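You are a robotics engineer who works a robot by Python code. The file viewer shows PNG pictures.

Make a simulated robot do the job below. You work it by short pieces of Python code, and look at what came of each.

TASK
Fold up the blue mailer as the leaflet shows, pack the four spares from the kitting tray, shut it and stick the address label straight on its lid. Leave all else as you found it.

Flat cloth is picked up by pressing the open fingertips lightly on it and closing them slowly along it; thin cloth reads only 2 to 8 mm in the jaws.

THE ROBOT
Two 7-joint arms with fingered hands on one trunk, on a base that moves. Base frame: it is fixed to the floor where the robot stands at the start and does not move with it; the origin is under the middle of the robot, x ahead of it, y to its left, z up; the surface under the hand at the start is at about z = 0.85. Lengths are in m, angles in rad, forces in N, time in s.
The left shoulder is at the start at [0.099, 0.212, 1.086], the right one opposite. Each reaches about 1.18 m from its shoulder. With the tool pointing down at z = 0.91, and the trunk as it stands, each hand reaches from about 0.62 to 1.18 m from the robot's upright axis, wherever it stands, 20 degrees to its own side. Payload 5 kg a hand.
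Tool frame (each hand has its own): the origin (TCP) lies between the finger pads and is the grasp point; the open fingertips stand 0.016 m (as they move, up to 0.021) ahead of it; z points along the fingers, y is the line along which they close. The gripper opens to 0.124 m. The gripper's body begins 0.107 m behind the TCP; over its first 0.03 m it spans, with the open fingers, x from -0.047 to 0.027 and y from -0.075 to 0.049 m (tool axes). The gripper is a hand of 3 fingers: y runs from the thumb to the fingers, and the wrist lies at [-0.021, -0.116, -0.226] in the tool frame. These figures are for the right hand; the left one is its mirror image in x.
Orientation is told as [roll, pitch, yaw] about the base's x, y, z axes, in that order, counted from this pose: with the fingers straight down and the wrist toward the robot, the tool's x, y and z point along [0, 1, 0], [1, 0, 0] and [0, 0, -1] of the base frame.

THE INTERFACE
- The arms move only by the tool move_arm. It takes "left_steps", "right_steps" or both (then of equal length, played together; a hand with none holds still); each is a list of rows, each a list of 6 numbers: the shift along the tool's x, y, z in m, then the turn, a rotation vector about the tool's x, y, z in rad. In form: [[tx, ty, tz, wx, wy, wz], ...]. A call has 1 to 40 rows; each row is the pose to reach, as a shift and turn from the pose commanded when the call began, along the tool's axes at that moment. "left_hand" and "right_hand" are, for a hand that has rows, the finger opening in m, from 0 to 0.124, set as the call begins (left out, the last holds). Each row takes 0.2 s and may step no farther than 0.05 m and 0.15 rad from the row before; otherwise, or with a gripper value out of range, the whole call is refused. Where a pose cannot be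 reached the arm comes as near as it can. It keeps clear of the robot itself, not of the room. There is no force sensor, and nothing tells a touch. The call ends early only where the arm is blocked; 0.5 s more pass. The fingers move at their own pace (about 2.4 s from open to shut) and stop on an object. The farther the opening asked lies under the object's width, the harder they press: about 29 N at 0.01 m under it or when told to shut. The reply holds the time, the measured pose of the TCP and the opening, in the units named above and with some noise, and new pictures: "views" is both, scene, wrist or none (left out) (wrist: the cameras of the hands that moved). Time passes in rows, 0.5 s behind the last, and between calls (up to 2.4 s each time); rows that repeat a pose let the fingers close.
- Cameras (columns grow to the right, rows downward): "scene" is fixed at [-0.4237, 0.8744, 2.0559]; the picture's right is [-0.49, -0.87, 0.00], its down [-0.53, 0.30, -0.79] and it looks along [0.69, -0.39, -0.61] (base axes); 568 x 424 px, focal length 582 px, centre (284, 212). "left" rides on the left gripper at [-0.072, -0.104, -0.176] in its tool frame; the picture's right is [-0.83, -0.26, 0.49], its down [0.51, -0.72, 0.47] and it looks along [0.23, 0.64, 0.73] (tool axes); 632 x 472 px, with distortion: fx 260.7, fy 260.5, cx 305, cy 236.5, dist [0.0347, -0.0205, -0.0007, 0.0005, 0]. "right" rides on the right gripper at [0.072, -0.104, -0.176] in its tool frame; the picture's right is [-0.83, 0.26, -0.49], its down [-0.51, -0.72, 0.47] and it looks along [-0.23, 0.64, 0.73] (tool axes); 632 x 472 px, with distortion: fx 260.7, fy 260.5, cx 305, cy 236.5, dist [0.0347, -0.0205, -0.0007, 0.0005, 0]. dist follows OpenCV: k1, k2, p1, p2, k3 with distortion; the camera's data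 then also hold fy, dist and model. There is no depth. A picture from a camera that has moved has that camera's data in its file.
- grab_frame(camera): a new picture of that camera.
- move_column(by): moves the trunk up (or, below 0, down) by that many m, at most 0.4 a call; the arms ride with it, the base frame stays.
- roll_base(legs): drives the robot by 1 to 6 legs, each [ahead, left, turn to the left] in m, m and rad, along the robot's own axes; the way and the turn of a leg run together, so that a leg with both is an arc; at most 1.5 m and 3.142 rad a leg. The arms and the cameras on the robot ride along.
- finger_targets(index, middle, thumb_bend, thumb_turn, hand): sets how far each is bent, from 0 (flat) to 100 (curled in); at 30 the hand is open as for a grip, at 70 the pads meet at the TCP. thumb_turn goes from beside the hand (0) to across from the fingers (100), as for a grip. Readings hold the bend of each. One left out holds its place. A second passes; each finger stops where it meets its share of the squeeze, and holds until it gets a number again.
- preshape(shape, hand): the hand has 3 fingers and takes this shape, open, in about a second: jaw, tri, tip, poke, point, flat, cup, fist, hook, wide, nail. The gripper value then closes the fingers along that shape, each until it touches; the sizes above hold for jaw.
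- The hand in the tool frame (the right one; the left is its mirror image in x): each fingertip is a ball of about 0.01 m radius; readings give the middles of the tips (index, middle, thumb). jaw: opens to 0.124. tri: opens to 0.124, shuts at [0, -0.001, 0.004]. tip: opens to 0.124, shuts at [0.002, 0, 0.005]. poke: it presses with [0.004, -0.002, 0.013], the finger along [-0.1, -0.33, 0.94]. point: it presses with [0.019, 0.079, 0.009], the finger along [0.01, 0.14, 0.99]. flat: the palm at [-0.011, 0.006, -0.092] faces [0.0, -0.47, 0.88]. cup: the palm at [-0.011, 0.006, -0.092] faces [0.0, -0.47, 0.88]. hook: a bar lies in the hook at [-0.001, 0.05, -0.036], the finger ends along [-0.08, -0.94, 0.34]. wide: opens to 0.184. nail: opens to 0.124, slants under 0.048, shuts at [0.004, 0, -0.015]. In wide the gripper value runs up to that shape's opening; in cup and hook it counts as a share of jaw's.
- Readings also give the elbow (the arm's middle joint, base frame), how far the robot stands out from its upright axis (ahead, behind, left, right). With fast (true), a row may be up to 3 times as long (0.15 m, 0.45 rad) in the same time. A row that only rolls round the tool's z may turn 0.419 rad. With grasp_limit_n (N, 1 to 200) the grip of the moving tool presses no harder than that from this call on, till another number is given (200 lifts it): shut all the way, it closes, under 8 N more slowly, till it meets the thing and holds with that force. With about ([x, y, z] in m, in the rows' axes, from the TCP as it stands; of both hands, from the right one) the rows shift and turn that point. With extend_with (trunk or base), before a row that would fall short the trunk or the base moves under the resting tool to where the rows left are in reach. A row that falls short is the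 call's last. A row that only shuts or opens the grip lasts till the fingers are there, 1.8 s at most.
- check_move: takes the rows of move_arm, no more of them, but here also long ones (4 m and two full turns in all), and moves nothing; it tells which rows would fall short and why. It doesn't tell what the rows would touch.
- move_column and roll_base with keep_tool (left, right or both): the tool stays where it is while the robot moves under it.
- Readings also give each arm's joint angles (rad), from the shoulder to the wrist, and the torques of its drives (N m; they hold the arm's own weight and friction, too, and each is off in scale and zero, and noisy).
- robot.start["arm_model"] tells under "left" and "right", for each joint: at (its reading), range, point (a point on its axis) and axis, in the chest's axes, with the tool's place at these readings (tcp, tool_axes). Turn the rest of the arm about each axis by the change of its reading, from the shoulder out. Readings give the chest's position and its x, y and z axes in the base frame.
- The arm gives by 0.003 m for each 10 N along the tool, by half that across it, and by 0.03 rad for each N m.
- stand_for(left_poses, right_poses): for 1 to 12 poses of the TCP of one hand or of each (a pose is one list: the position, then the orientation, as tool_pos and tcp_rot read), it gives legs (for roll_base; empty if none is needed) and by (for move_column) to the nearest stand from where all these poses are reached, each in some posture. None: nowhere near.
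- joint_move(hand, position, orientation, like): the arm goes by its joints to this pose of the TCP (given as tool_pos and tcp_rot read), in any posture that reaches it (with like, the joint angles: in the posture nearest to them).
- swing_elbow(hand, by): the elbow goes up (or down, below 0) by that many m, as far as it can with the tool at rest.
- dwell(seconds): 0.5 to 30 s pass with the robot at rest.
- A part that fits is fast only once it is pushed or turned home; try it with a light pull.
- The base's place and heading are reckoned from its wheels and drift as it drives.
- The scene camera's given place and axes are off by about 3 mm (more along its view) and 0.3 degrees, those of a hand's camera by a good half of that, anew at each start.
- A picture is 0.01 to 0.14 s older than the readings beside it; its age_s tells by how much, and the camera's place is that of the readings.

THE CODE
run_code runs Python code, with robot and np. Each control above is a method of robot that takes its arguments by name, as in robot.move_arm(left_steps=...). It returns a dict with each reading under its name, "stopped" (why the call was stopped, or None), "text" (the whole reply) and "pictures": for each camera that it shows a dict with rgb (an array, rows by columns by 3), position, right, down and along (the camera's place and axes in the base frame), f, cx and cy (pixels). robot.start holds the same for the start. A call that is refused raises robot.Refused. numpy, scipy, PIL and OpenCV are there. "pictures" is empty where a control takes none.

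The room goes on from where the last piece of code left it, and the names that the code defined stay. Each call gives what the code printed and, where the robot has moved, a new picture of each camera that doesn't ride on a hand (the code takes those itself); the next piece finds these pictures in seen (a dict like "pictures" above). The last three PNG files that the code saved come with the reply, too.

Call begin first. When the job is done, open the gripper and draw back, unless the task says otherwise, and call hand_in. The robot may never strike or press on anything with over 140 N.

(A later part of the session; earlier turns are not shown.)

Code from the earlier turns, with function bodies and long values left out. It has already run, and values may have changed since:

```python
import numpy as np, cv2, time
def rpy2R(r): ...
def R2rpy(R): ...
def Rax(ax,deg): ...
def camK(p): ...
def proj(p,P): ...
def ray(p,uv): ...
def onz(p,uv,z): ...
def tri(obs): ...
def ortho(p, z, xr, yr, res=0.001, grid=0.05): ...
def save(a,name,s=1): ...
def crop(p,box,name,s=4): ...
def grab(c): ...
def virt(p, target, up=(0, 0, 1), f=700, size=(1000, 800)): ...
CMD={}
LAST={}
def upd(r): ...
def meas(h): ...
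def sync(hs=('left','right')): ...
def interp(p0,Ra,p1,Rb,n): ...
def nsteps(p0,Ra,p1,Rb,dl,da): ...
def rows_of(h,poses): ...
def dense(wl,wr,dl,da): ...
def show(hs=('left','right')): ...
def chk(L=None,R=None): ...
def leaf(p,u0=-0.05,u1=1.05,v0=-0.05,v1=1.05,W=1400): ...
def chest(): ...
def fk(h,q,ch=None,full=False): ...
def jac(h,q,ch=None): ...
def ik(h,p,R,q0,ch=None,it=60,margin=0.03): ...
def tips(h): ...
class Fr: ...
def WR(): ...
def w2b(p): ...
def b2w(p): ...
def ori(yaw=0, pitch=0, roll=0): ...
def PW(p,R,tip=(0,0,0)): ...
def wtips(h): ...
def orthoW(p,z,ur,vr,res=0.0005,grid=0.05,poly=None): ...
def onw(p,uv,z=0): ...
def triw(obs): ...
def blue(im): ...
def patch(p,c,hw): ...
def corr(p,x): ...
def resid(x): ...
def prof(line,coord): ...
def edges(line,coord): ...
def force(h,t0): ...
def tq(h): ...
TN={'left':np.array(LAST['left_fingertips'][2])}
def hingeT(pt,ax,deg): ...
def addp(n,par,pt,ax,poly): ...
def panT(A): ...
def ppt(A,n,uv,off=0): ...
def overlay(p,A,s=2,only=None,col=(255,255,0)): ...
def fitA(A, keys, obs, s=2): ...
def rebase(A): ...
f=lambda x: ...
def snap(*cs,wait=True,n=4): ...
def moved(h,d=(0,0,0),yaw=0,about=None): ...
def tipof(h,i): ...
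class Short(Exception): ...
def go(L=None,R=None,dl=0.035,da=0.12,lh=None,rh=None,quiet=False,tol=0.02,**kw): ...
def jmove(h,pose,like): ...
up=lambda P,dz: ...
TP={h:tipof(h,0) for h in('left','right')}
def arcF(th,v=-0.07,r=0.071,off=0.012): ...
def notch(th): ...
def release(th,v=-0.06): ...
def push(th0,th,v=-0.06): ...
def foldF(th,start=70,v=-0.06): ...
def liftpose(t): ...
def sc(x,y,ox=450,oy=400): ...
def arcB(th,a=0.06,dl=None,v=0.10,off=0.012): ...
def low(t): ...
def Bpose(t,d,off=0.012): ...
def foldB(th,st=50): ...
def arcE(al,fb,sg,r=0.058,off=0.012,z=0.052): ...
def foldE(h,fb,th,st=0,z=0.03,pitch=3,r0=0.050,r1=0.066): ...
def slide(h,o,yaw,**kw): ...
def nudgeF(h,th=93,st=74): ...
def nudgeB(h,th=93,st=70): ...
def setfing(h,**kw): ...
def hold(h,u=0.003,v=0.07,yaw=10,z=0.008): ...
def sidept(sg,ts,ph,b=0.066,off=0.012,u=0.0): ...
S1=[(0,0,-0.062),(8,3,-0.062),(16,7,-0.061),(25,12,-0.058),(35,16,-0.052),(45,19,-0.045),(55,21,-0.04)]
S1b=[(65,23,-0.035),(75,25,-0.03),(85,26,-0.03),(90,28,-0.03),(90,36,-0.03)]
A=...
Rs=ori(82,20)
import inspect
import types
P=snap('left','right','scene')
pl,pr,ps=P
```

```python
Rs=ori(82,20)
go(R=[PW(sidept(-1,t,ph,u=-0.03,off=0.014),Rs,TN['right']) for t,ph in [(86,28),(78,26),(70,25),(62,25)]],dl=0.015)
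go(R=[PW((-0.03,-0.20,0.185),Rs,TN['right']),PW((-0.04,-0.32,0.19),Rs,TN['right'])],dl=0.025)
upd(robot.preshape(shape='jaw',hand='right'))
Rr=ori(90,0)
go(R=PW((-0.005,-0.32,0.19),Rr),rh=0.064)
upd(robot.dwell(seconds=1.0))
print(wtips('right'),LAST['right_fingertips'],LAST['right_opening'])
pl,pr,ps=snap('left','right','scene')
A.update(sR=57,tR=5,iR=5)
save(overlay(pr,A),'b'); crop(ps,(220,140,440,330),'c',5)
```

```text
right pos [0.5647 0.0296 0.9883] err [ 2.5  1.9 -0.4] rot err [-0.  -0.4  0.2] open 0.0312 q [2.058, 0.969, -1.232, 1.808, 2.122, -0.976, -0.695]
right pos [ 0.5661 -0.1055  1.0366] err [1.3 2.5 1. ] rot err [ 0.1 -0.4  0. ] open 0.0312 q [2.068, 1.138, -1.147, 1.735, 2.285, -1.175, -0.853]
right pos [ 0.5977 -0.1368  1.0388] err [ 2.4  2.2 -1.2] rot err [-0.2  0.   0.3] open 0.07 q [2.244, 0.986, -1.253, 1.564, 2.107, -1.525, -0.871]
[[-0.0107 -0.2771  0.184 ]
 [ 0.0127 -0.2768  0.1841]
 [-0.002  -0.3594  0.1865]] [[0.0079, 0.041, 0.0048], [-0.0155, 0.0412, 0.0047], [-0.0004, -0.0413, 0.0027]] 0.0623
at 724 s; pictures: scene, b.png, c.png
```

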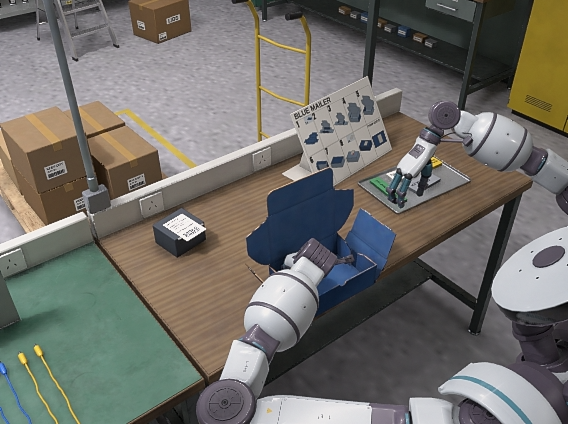

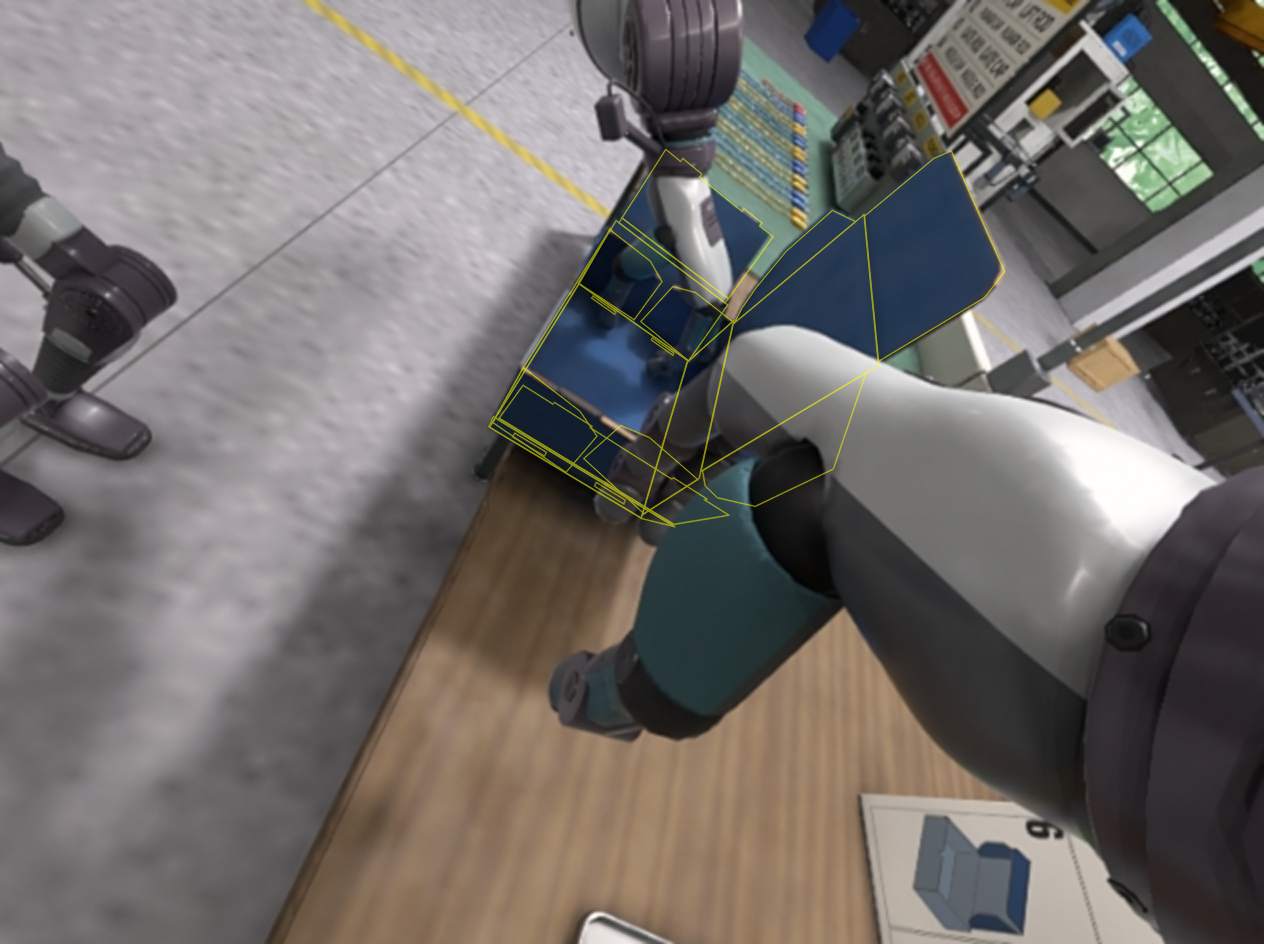

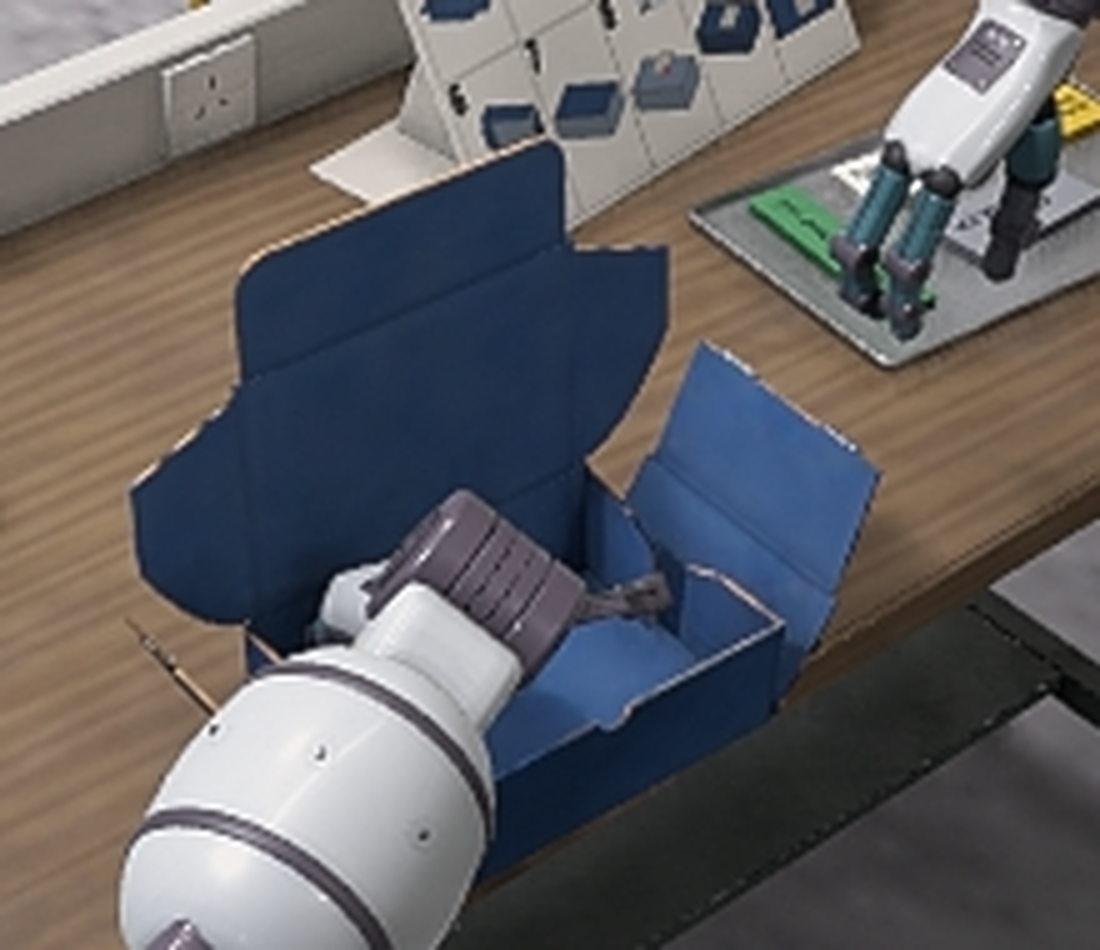

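```python
def TF(h,op): return np.array([-0.004 if h=='right' else 0.004,op/2+0.0095,0.005])
Rr=ori(90,0); op=0.064
t0=tq('right')
go(R=[PW((0,-0.25,0.135),Rr,TF('right',op))],dl=0.02)
path=[sidept(-1,t,ph,b=0.064,off=0.014) for t,ph in [(55,12),(65,15),(75,20),(85,25),(90,32),(90,45)]]
print(np.array(path))
go(R=[PW(p,Rr,TF('right',op)) for p in path],dl=0.012)
print(wtips('right'))
pl,pr,ps=snap('left','right','scene')
A.update(sR=90,tR=25,iR=25)
save(overlay(pl,A),'a');save(overlay(pr,A),'b'); crop(ps,(220,140,440,330),'c',5)
```

```text
right pos [ 0.5963 -0.1081  0.9889] err [ 2.7  2.5 -1.1] rot err [-0.2  0.   0.3] open 0.063 q [2.175, 0.974, -1.272, 1.614, 2.063, -1.435, -0.864]
[[ 0.     -0.2147  0.1257]
 [ 0.     -0.1885  0.1403]
 [ 0.     -0.1576  0.1497]
 [ 0.     -0.1255  0.1521]
 [ 0.     -0.1043  0.149 ]
 [ 0.     -0.0903  0.1422]]
right pos [0.5817 0.0514 0.9975] err [2.8 3.  0.3] rot err [-0.2  0.   0.3] open 0.0629 q [2.224, 0.757, -1.318, 1.644, 1.991, -1.318, -0.642]
[[-0.0091 -0.0882  0.1426]
 [ 0.0145 -0.0863  0.1421]
 [-0.0004 -0.1704  0.1449]]
at 729 s; pictures: scene, a.png, b.png, c.png
```

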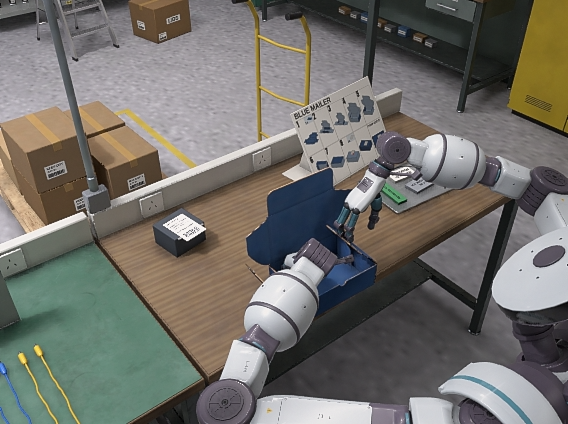

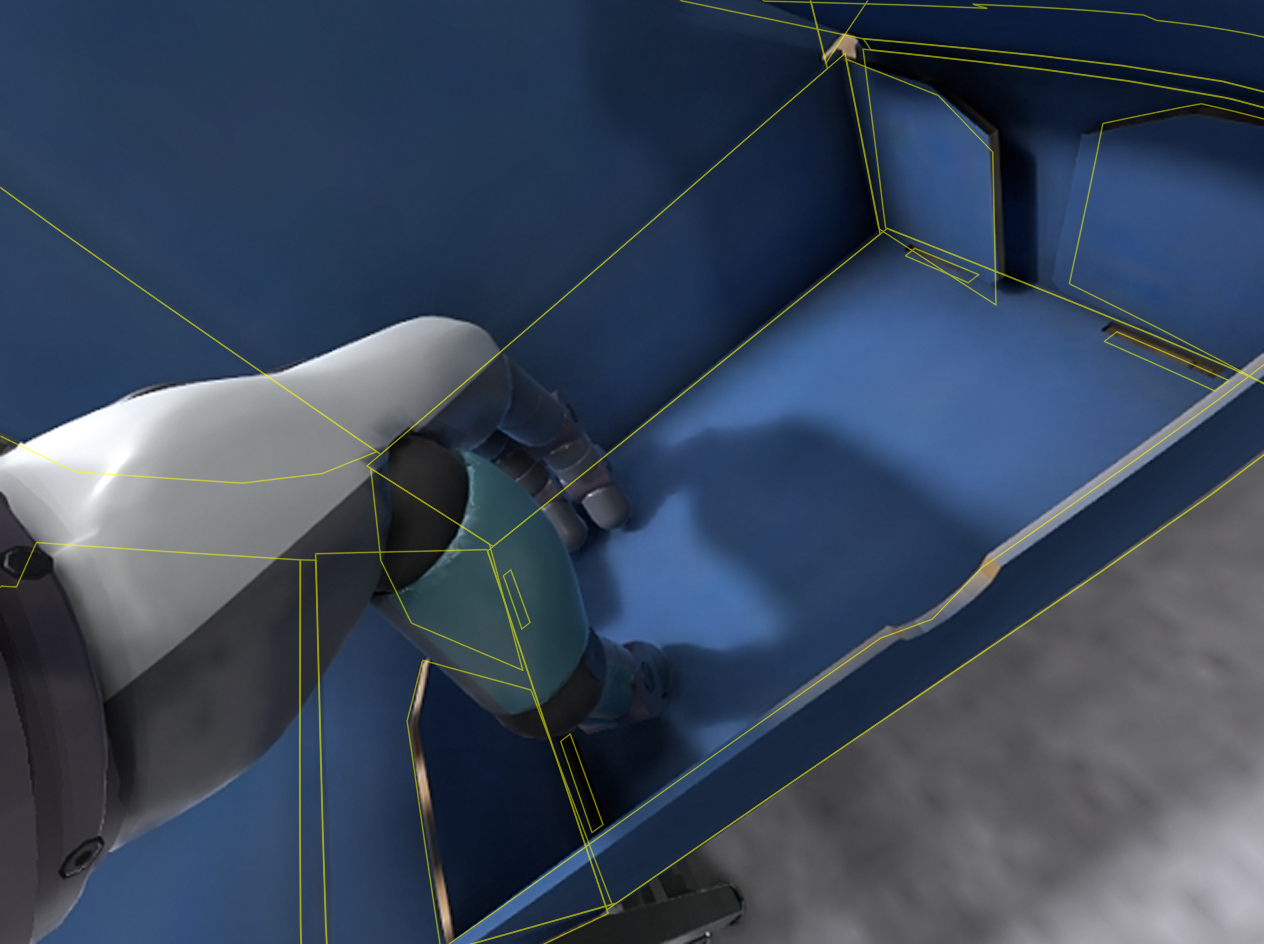

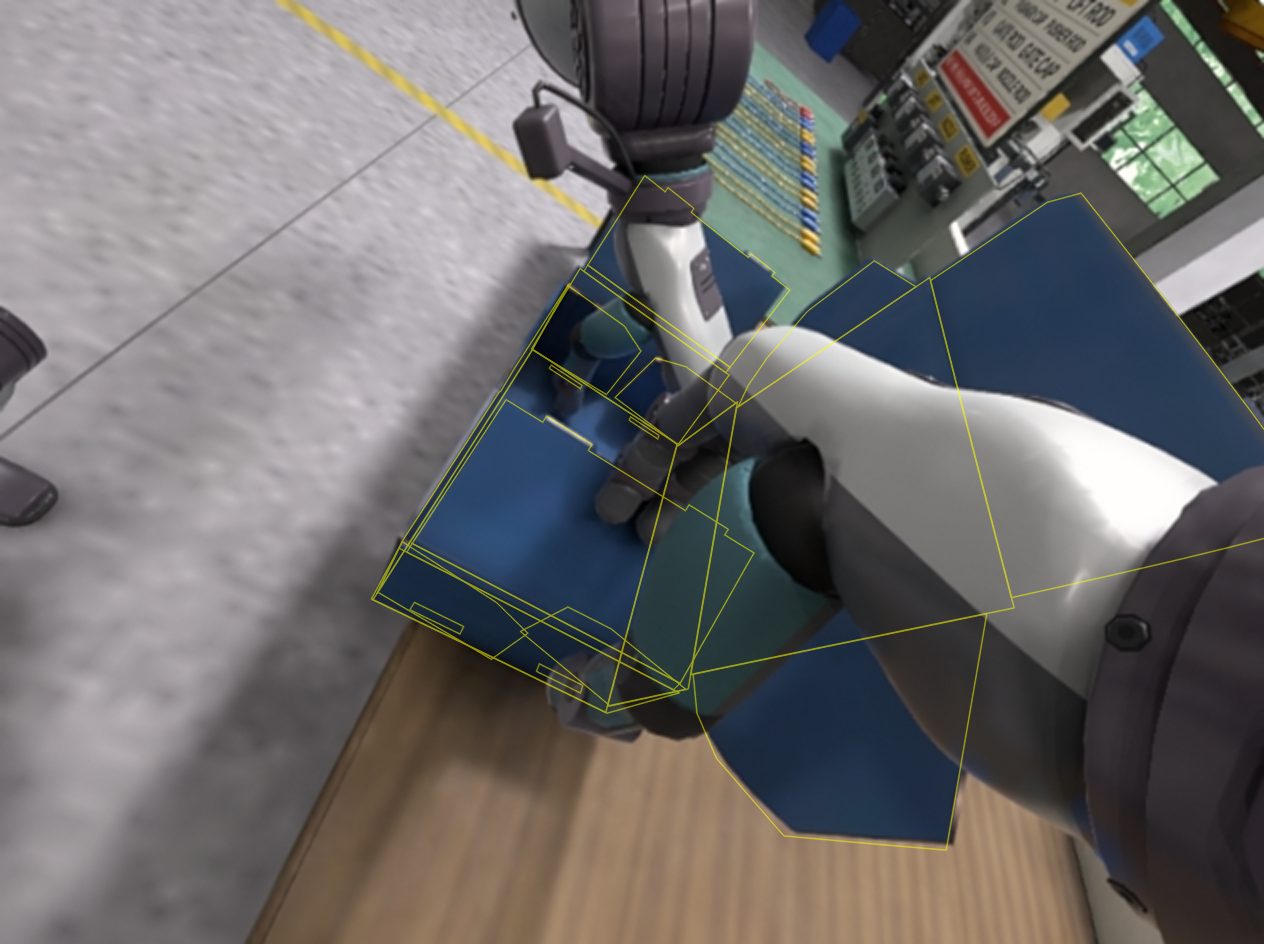

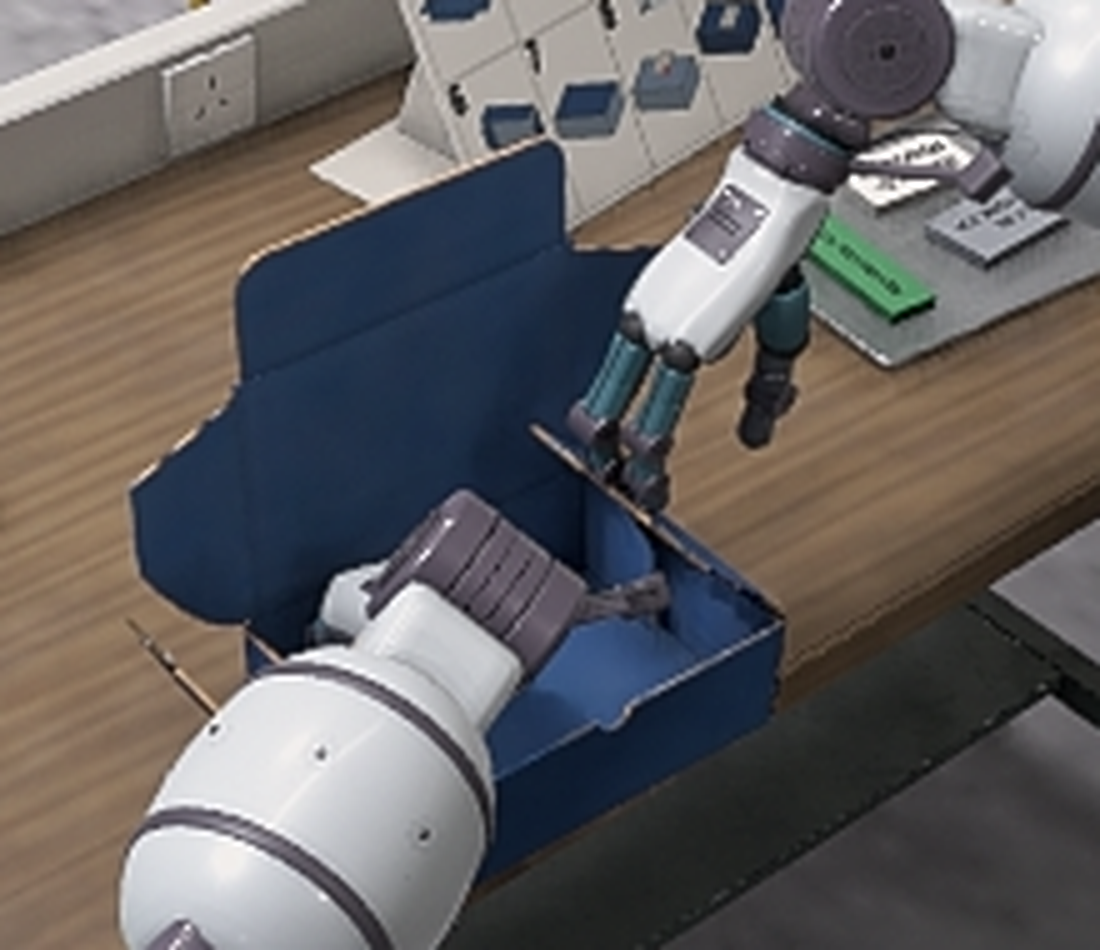

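```python
path=[sidept(-1,90,ph,b=0.062,off=0.013)+np.array([-0.002,-0.002,0]) for ph in (55,65,75,85,95,102)]
print(np.array(path))
go(R=[PW(p,Rr,TF('right',op)) for p in path],dl=0.012)
print(wtips('right'))
pl,pr,ps=snap('left','right','scene')
A.update(sR=90,tR=51,iR=51)
save(overlay(pl,A),'a');save(overlay(pr,A),'b'); crop(ps,(220,140,440,330),'c',5)
```

```text
[[-0.002  -0.0839  0.133 ]
 [-0.002  -0.0761  0.1245]
 [-0.002  -0.0698  0.1149]
 [-0.002  -0.0653  0.1043]
 [-0.002  -0.0627  0.0931]
 [-0.002  -0.062   0.0851]]
right pos [0.577  0.0789 0.9403] err [2.7 2.4 0.2] rot err [-0.2  0.   0.3] open 0.0636 q [2.161, 0.733, -1.351, 1.672, 1.93, -1.236, -0.632]
[[-0.0117 -0.0594  0.0858]
 [ 0.0125 -0.0608  0.0859]
 [-0.0025 -0.1426  0.0877]]
at 731 s; pictures: scene, a.png, b.png, c.png
```

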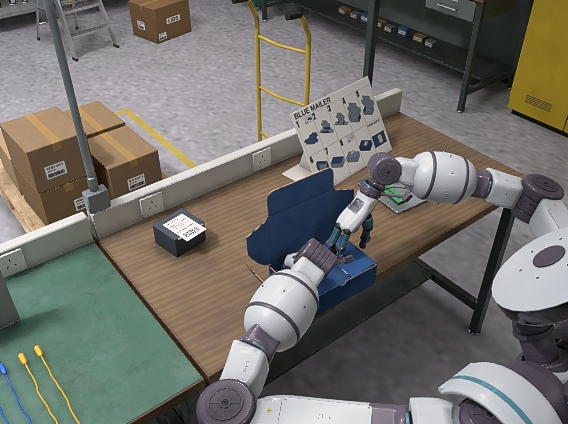

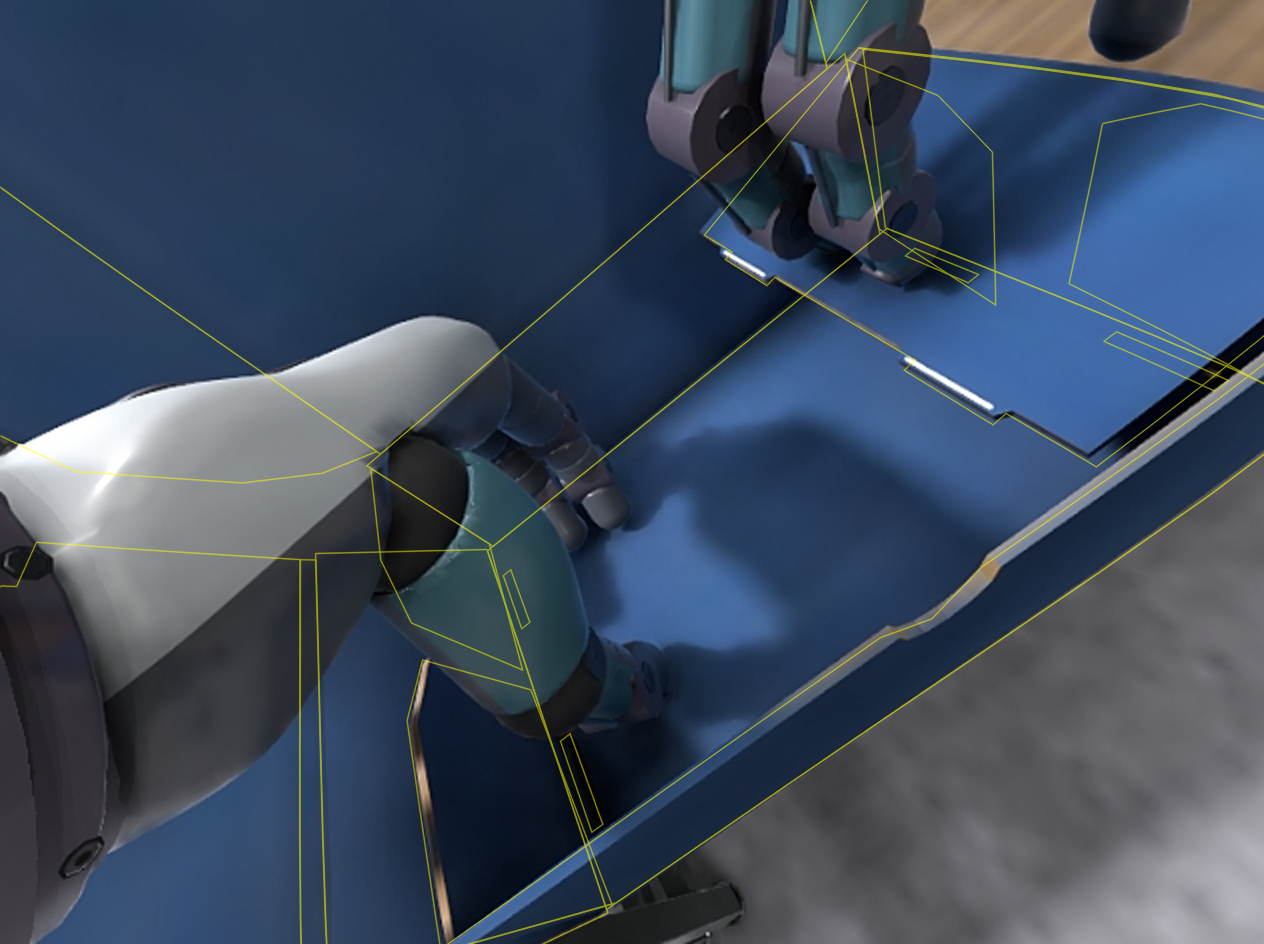

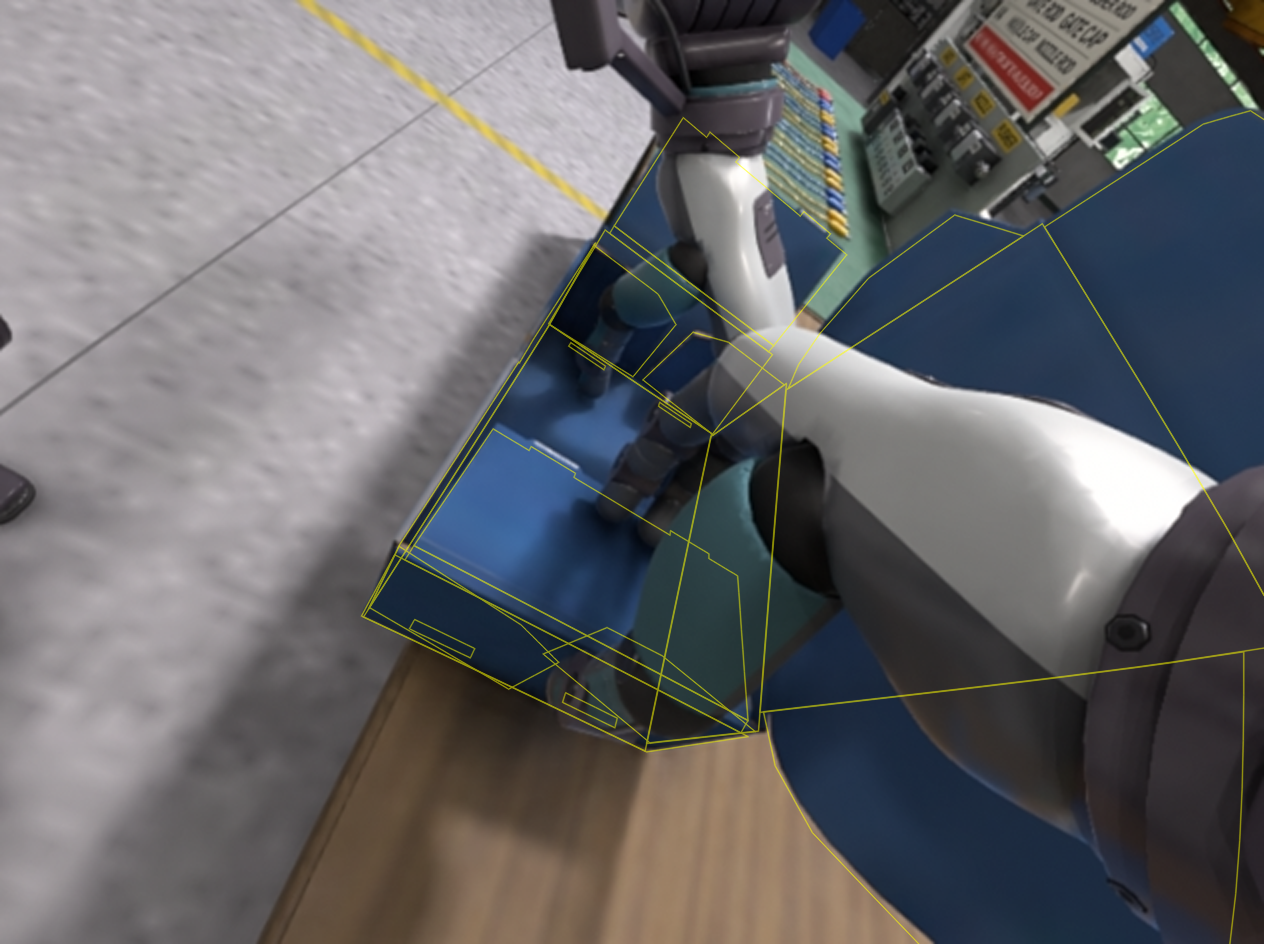

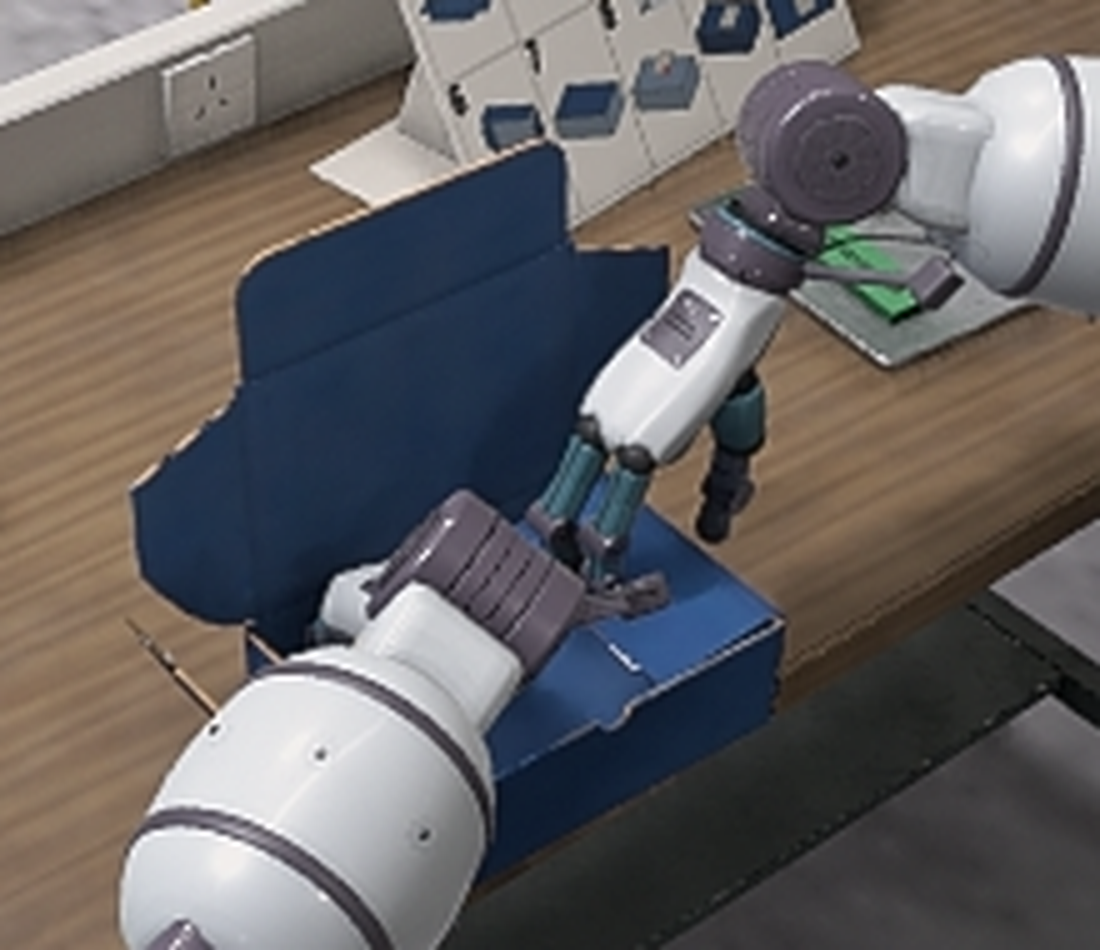

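```python
ZS={64:0.08,58:0.068,52:0.056,46:0.048,40:0.042,34:0.037,28:0.033,22:0.031,16:0.03,10:0.03}
def rollpose(h,opmm,vth=0.1405,bias=None,u=0.0):
    sg=-1 if h=='right' else 1
    R=ori(-90*sg,0)
    b=np.array(bias if bias is not None else ([-0.002,-0.002,0] if h=='right' else [-0.001,-0.002,0]))
    return PW(np.array([u+0.004*(-1),sg*(vth-opmm/2000-0.0095),ZS[opmm]+0.005])+b,R)
def rollstep(h,a,b,**kw):
    # set the opening a, move to the pose for b
    k={'rh' if h=='right' else 'lh':a/1000}
    k['R' if h=='right' else 'L']=[rollpose(h,b,**kw)]
    go(dl=0.008,quiet=True,grasp_limit_n=15,**k)
    print(a,b,LAST[h+'_opening'],wtips(h).round(4).tolist())
print(b2w(CMD['right'][0]),b2w(rollpose('right',58)[0]))
for a,b in [(64,58),(58,52),(52,46),(46,40),(40,34)]: rollstep('right',a,b)
pl,pr,ps=snap('left','right','scene')
A.update(sR=90,tR=72,iR=72)
save(overlay(pl,A),'a');save(overlay(pr,A),'b'); crop(ps,(220,140,440,330),'c',5)
```

```text
[-0.006  -0.1035  0.0901] [-0.006 -0.104  0.073]
64 58 0.0638 [[-0.0127, -0.0599, 0.0687], [0.0122, -0.0602, 0.068], [-0.0044, -0.1458, 0.0706]]
58 52 0.0578 [[-0.0136, -0.0654, 0.0554], [0.0101, -0.0645, 0.0565], [-0.0054, -0.1425, 0.057]]
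52 46 0.0519 [[-0.0114, -0.0722, 0.049], [0.0129, -0.0705, 0.0497], [-0.0025, -0.1398, 0.0511]]
46 40 0.0443 [[-0.01, -0.0802, 0.042], [0.0132, -0.0789, 0.0441], [-0.0028, -0.1405, 0.0444]]
40 34 0.0369 [[-0.0115, -0.0885, 0.0368], [0.0127, -0.0872, 0.0369], [-0.0039, -0.1411, 0.0393]]
at 736 s; pictures: scene, a.png, b.png, c.png
```

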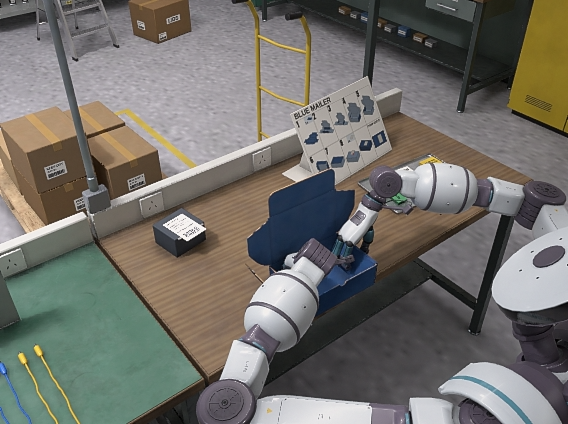

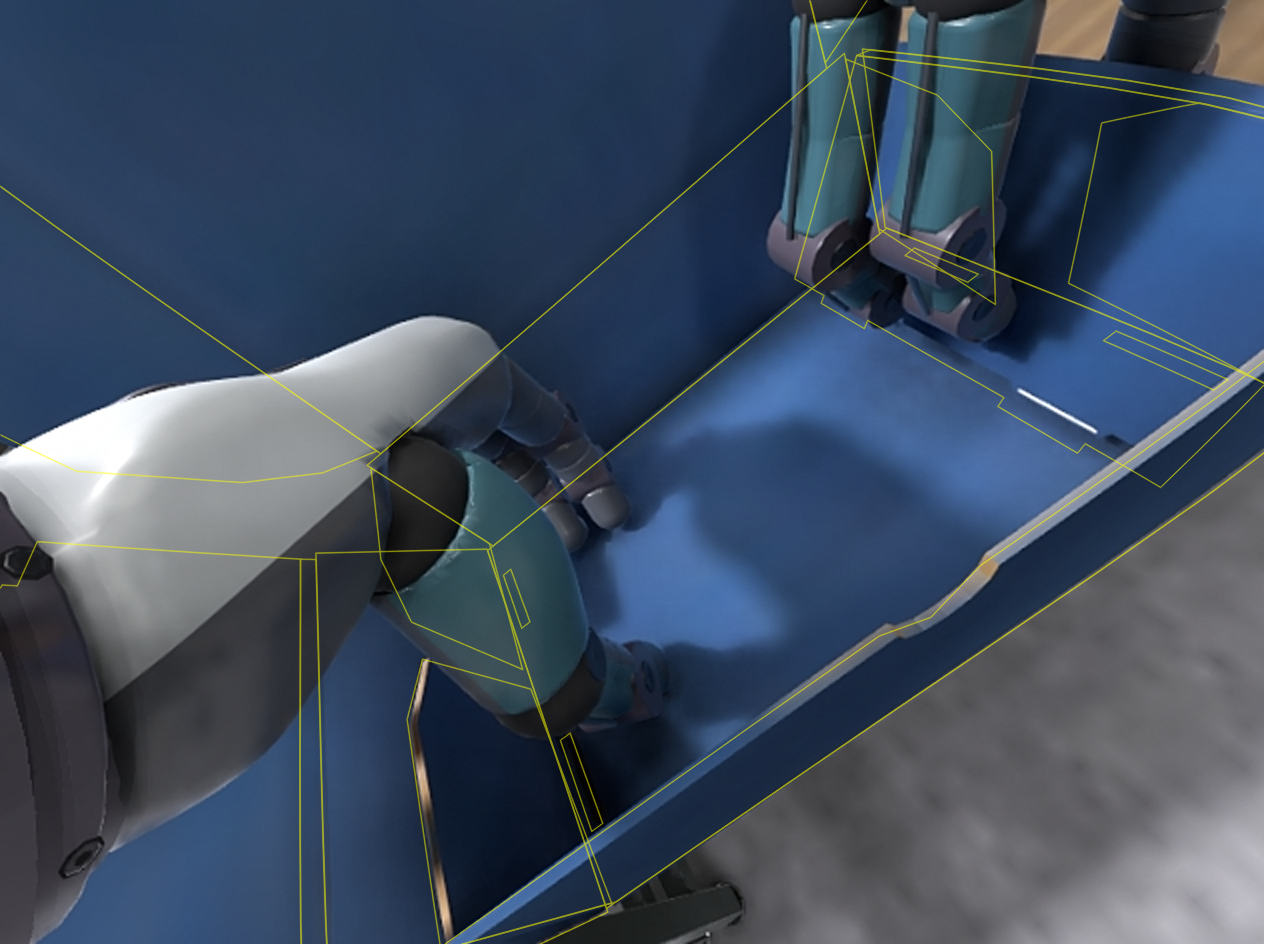

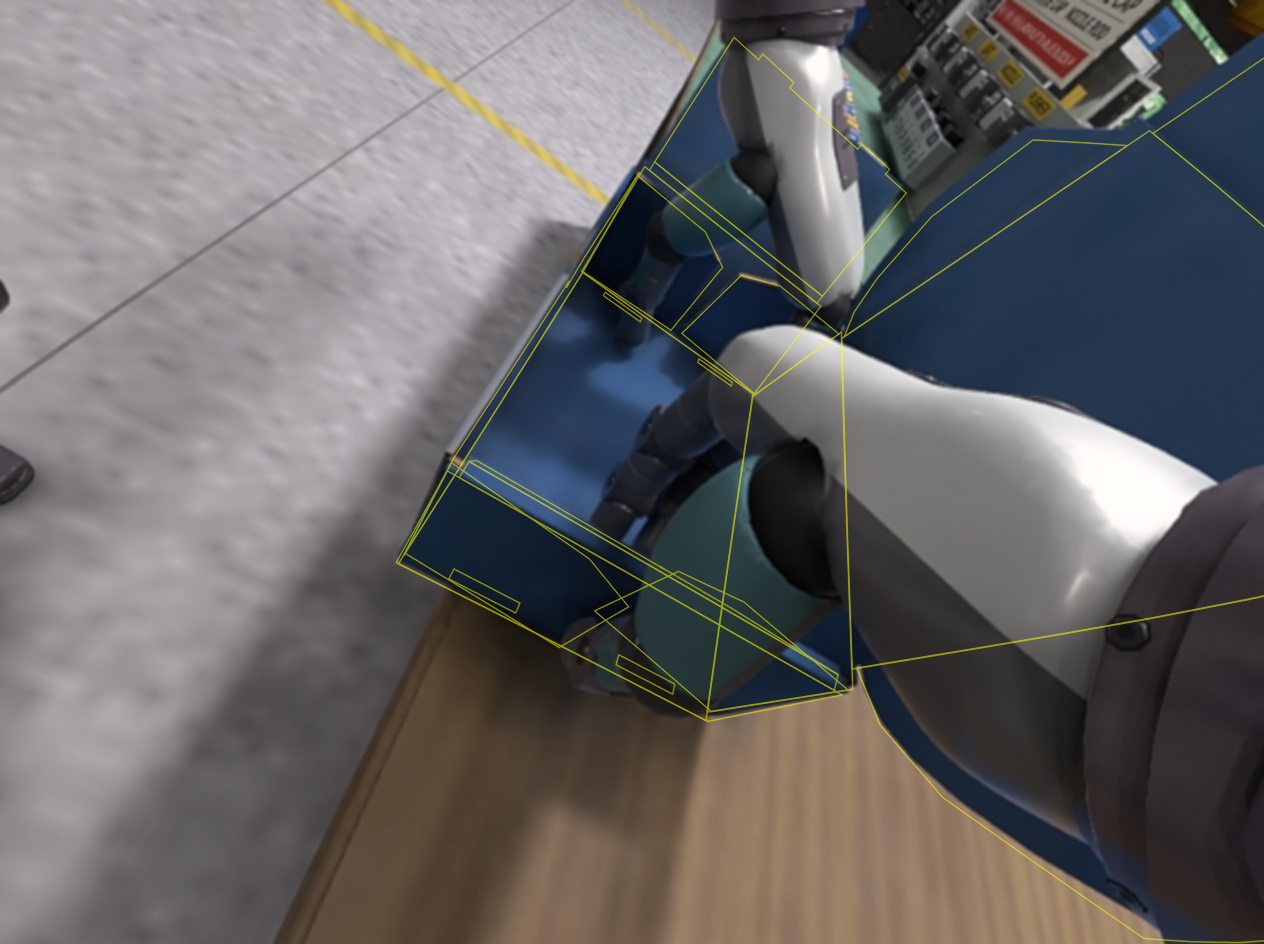

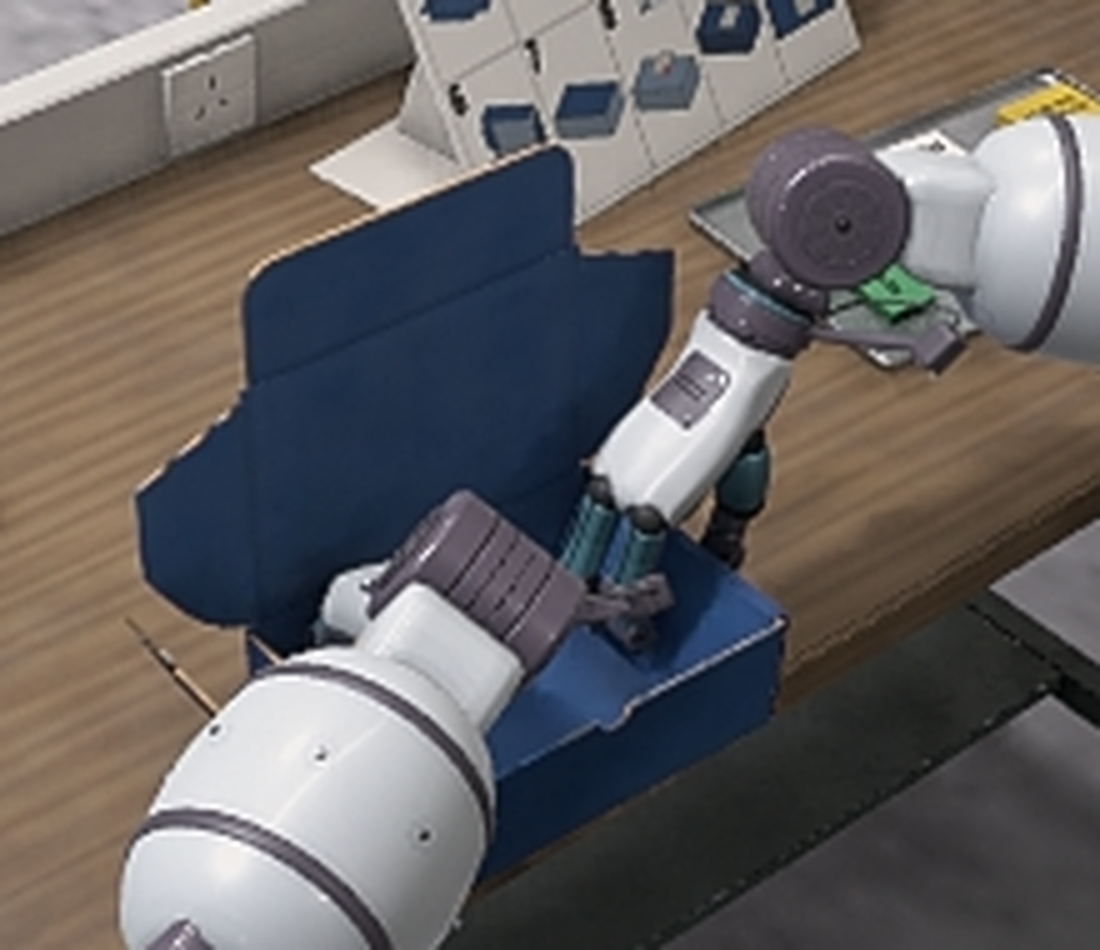

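```python
for a,b in [(34,28),(28,22),(22,16),(16,10),(10,10)]: rollstep('right',a,b)
pl,pr,ps=snap('left','right','scene')
A.update(sR=90,tR=90,iR=90)
save(overlay(pl,A),'a');save(overlay(pr,A),'b'); crop(pl,(400,0,632,260),'c',4)
```

```text
34 28 0.0346 [[-0.0107, -0.0909, 0.033], [0.0132, -0.0903, 0.0335], [-0.0029, -0.1416, 0.0342]]
28 22 0.0297 [[-0.0114, -0.098, 0.0316], [0.0124, -0.0971, 0.0314], [-0.003, -0.1402, 0.0332]]
22 16 0.0254 [[-0.0119, -0.0991, 0.0304], [0.0127, -0.0977, 0.03], [-0.0031, -0.1392, 0.0325]]
16 10 0.0264 [[-0.0111, -0.1009, 0.0318], [0.0111, -0.0995, 0.0318], [-0.0041, -0.1402, 0.0346]]
10 10 0.0263 [[-0.0113, -0.1014, 0.0318], [0.0114, -0.1002, 0.0326], [-0.0041, -0.1422, 0.0347]]
at 740 s; pictures: scene, a.png, b.png, c.png
```

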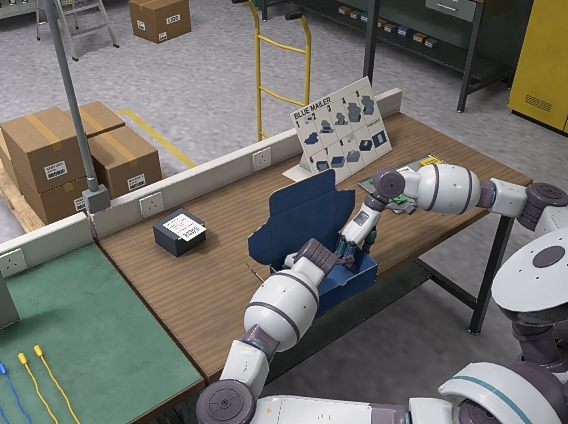

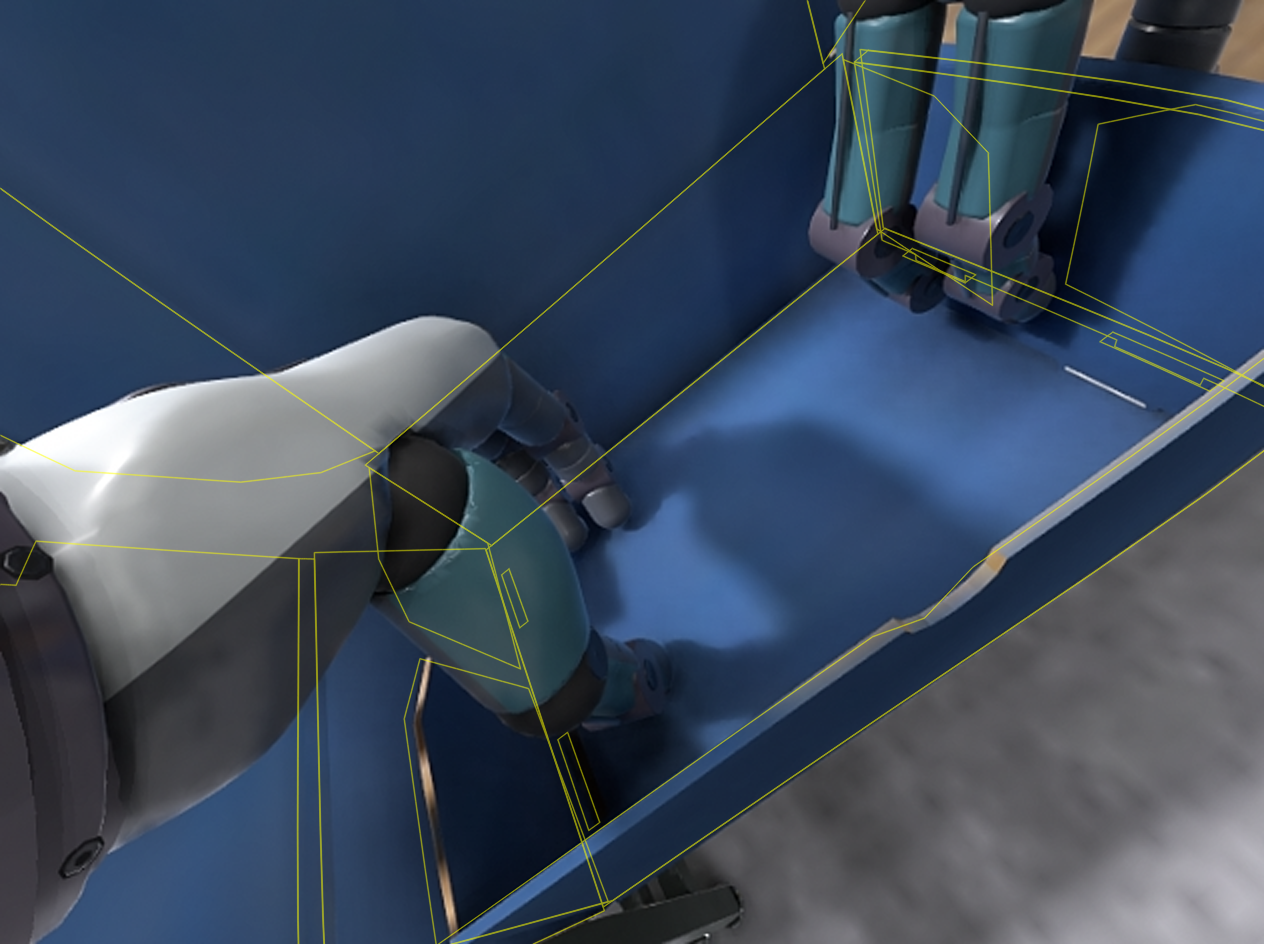

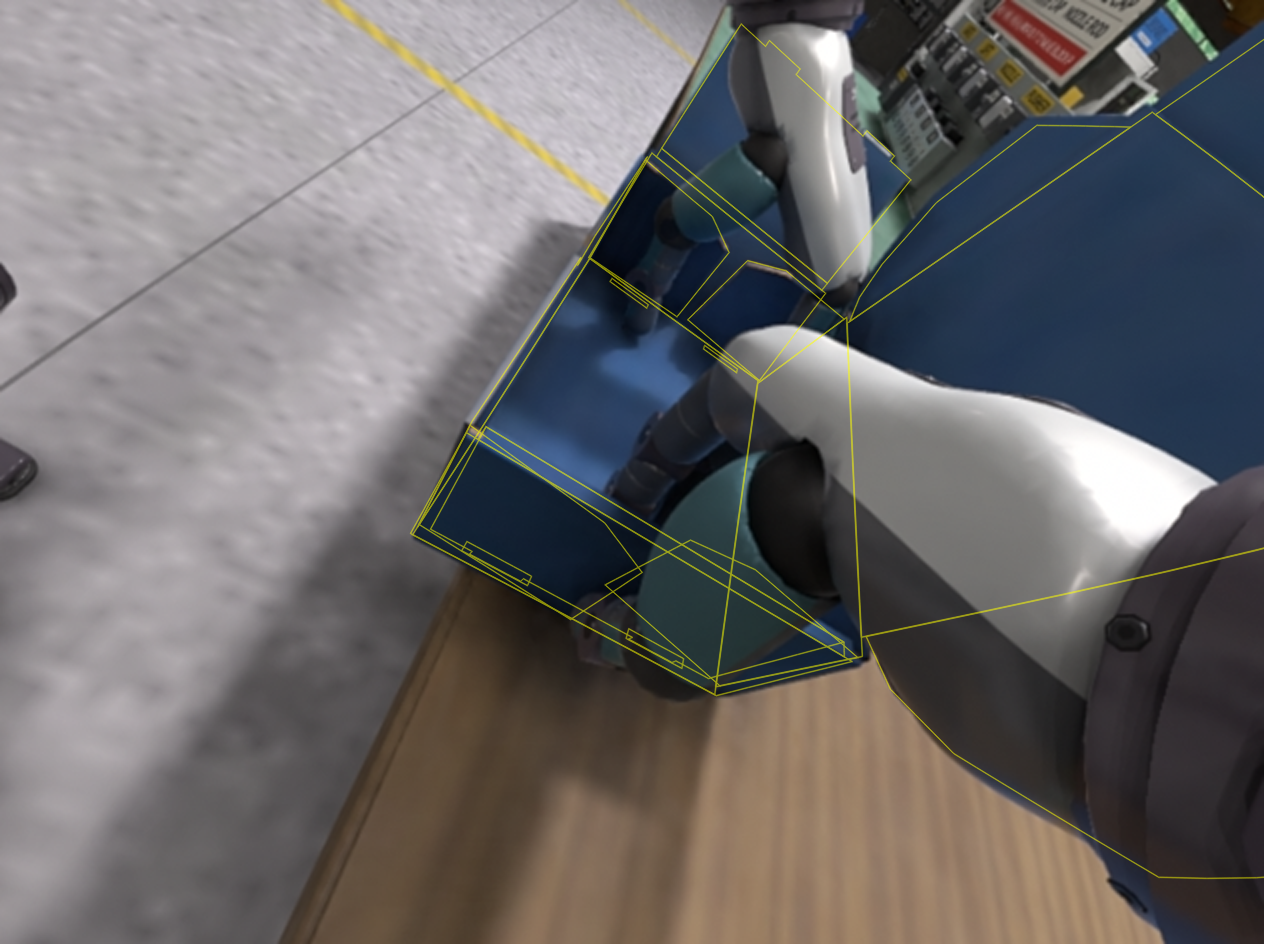

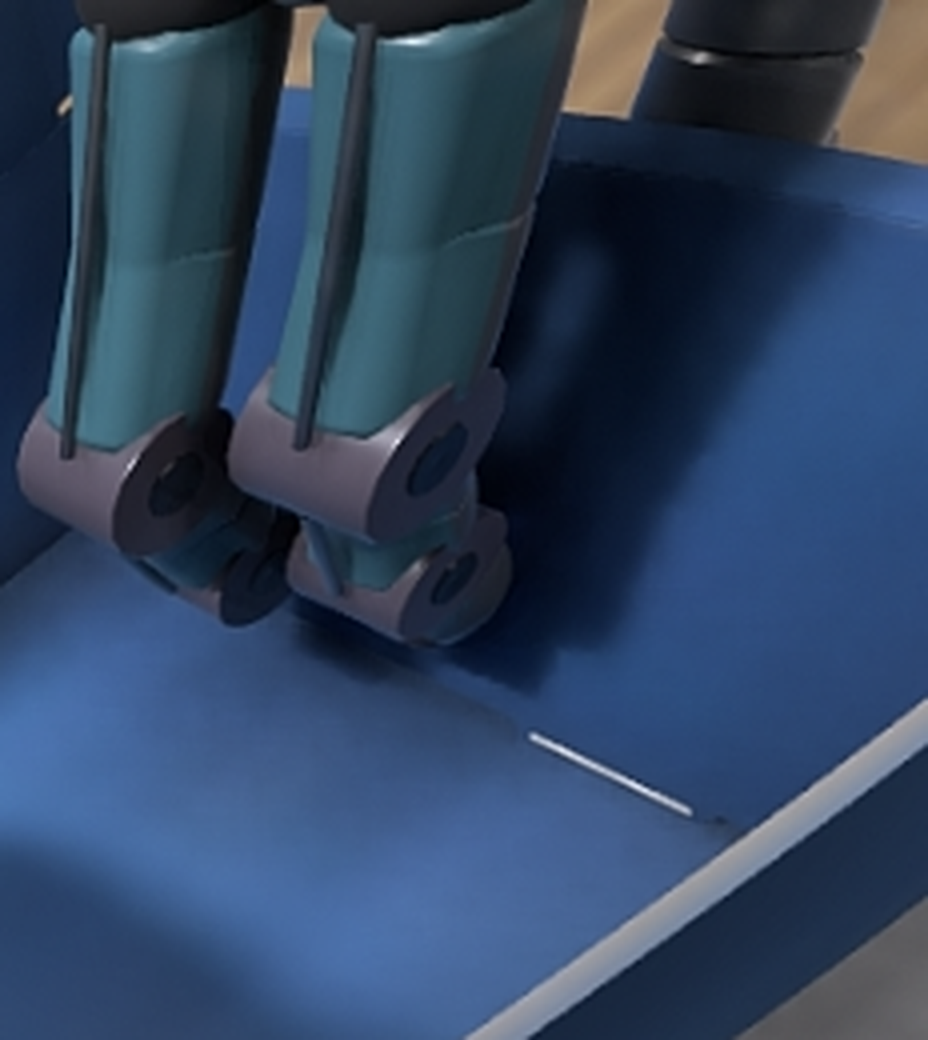

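```python
go(R=[CMD['right']]*3,rh=0.004,grasp_limit_n=30,quiet=True)
go(R=[CMD['right']]*4)
print(LAST['right_opening'],wtips('right').round(4).tolist())
pl,pr,ps=snap('left','right','scene')
save(overlay(pl,A),'a');save(overlay(pr,A),'b'); crop(pl,(400,0,632,260),'c',4)
```

```text
right pos [0.58   0.052  0.8843] err [ 3.4 -0.1 -0.7] rot err [-0.1 -0.1  0.1] open 0.0123 q [2.087, 0.784, -1.363, 1.696, 1.899, -1.192, -0.684]
0.0123 [[-0.011, -0.1164, 0.0299], [0.0129, -0.1155, 0.0314], [-0.0025, -0.1396, 0.0322]]
at 743 s; pictures: scene, a.png, b.png, c.png
```

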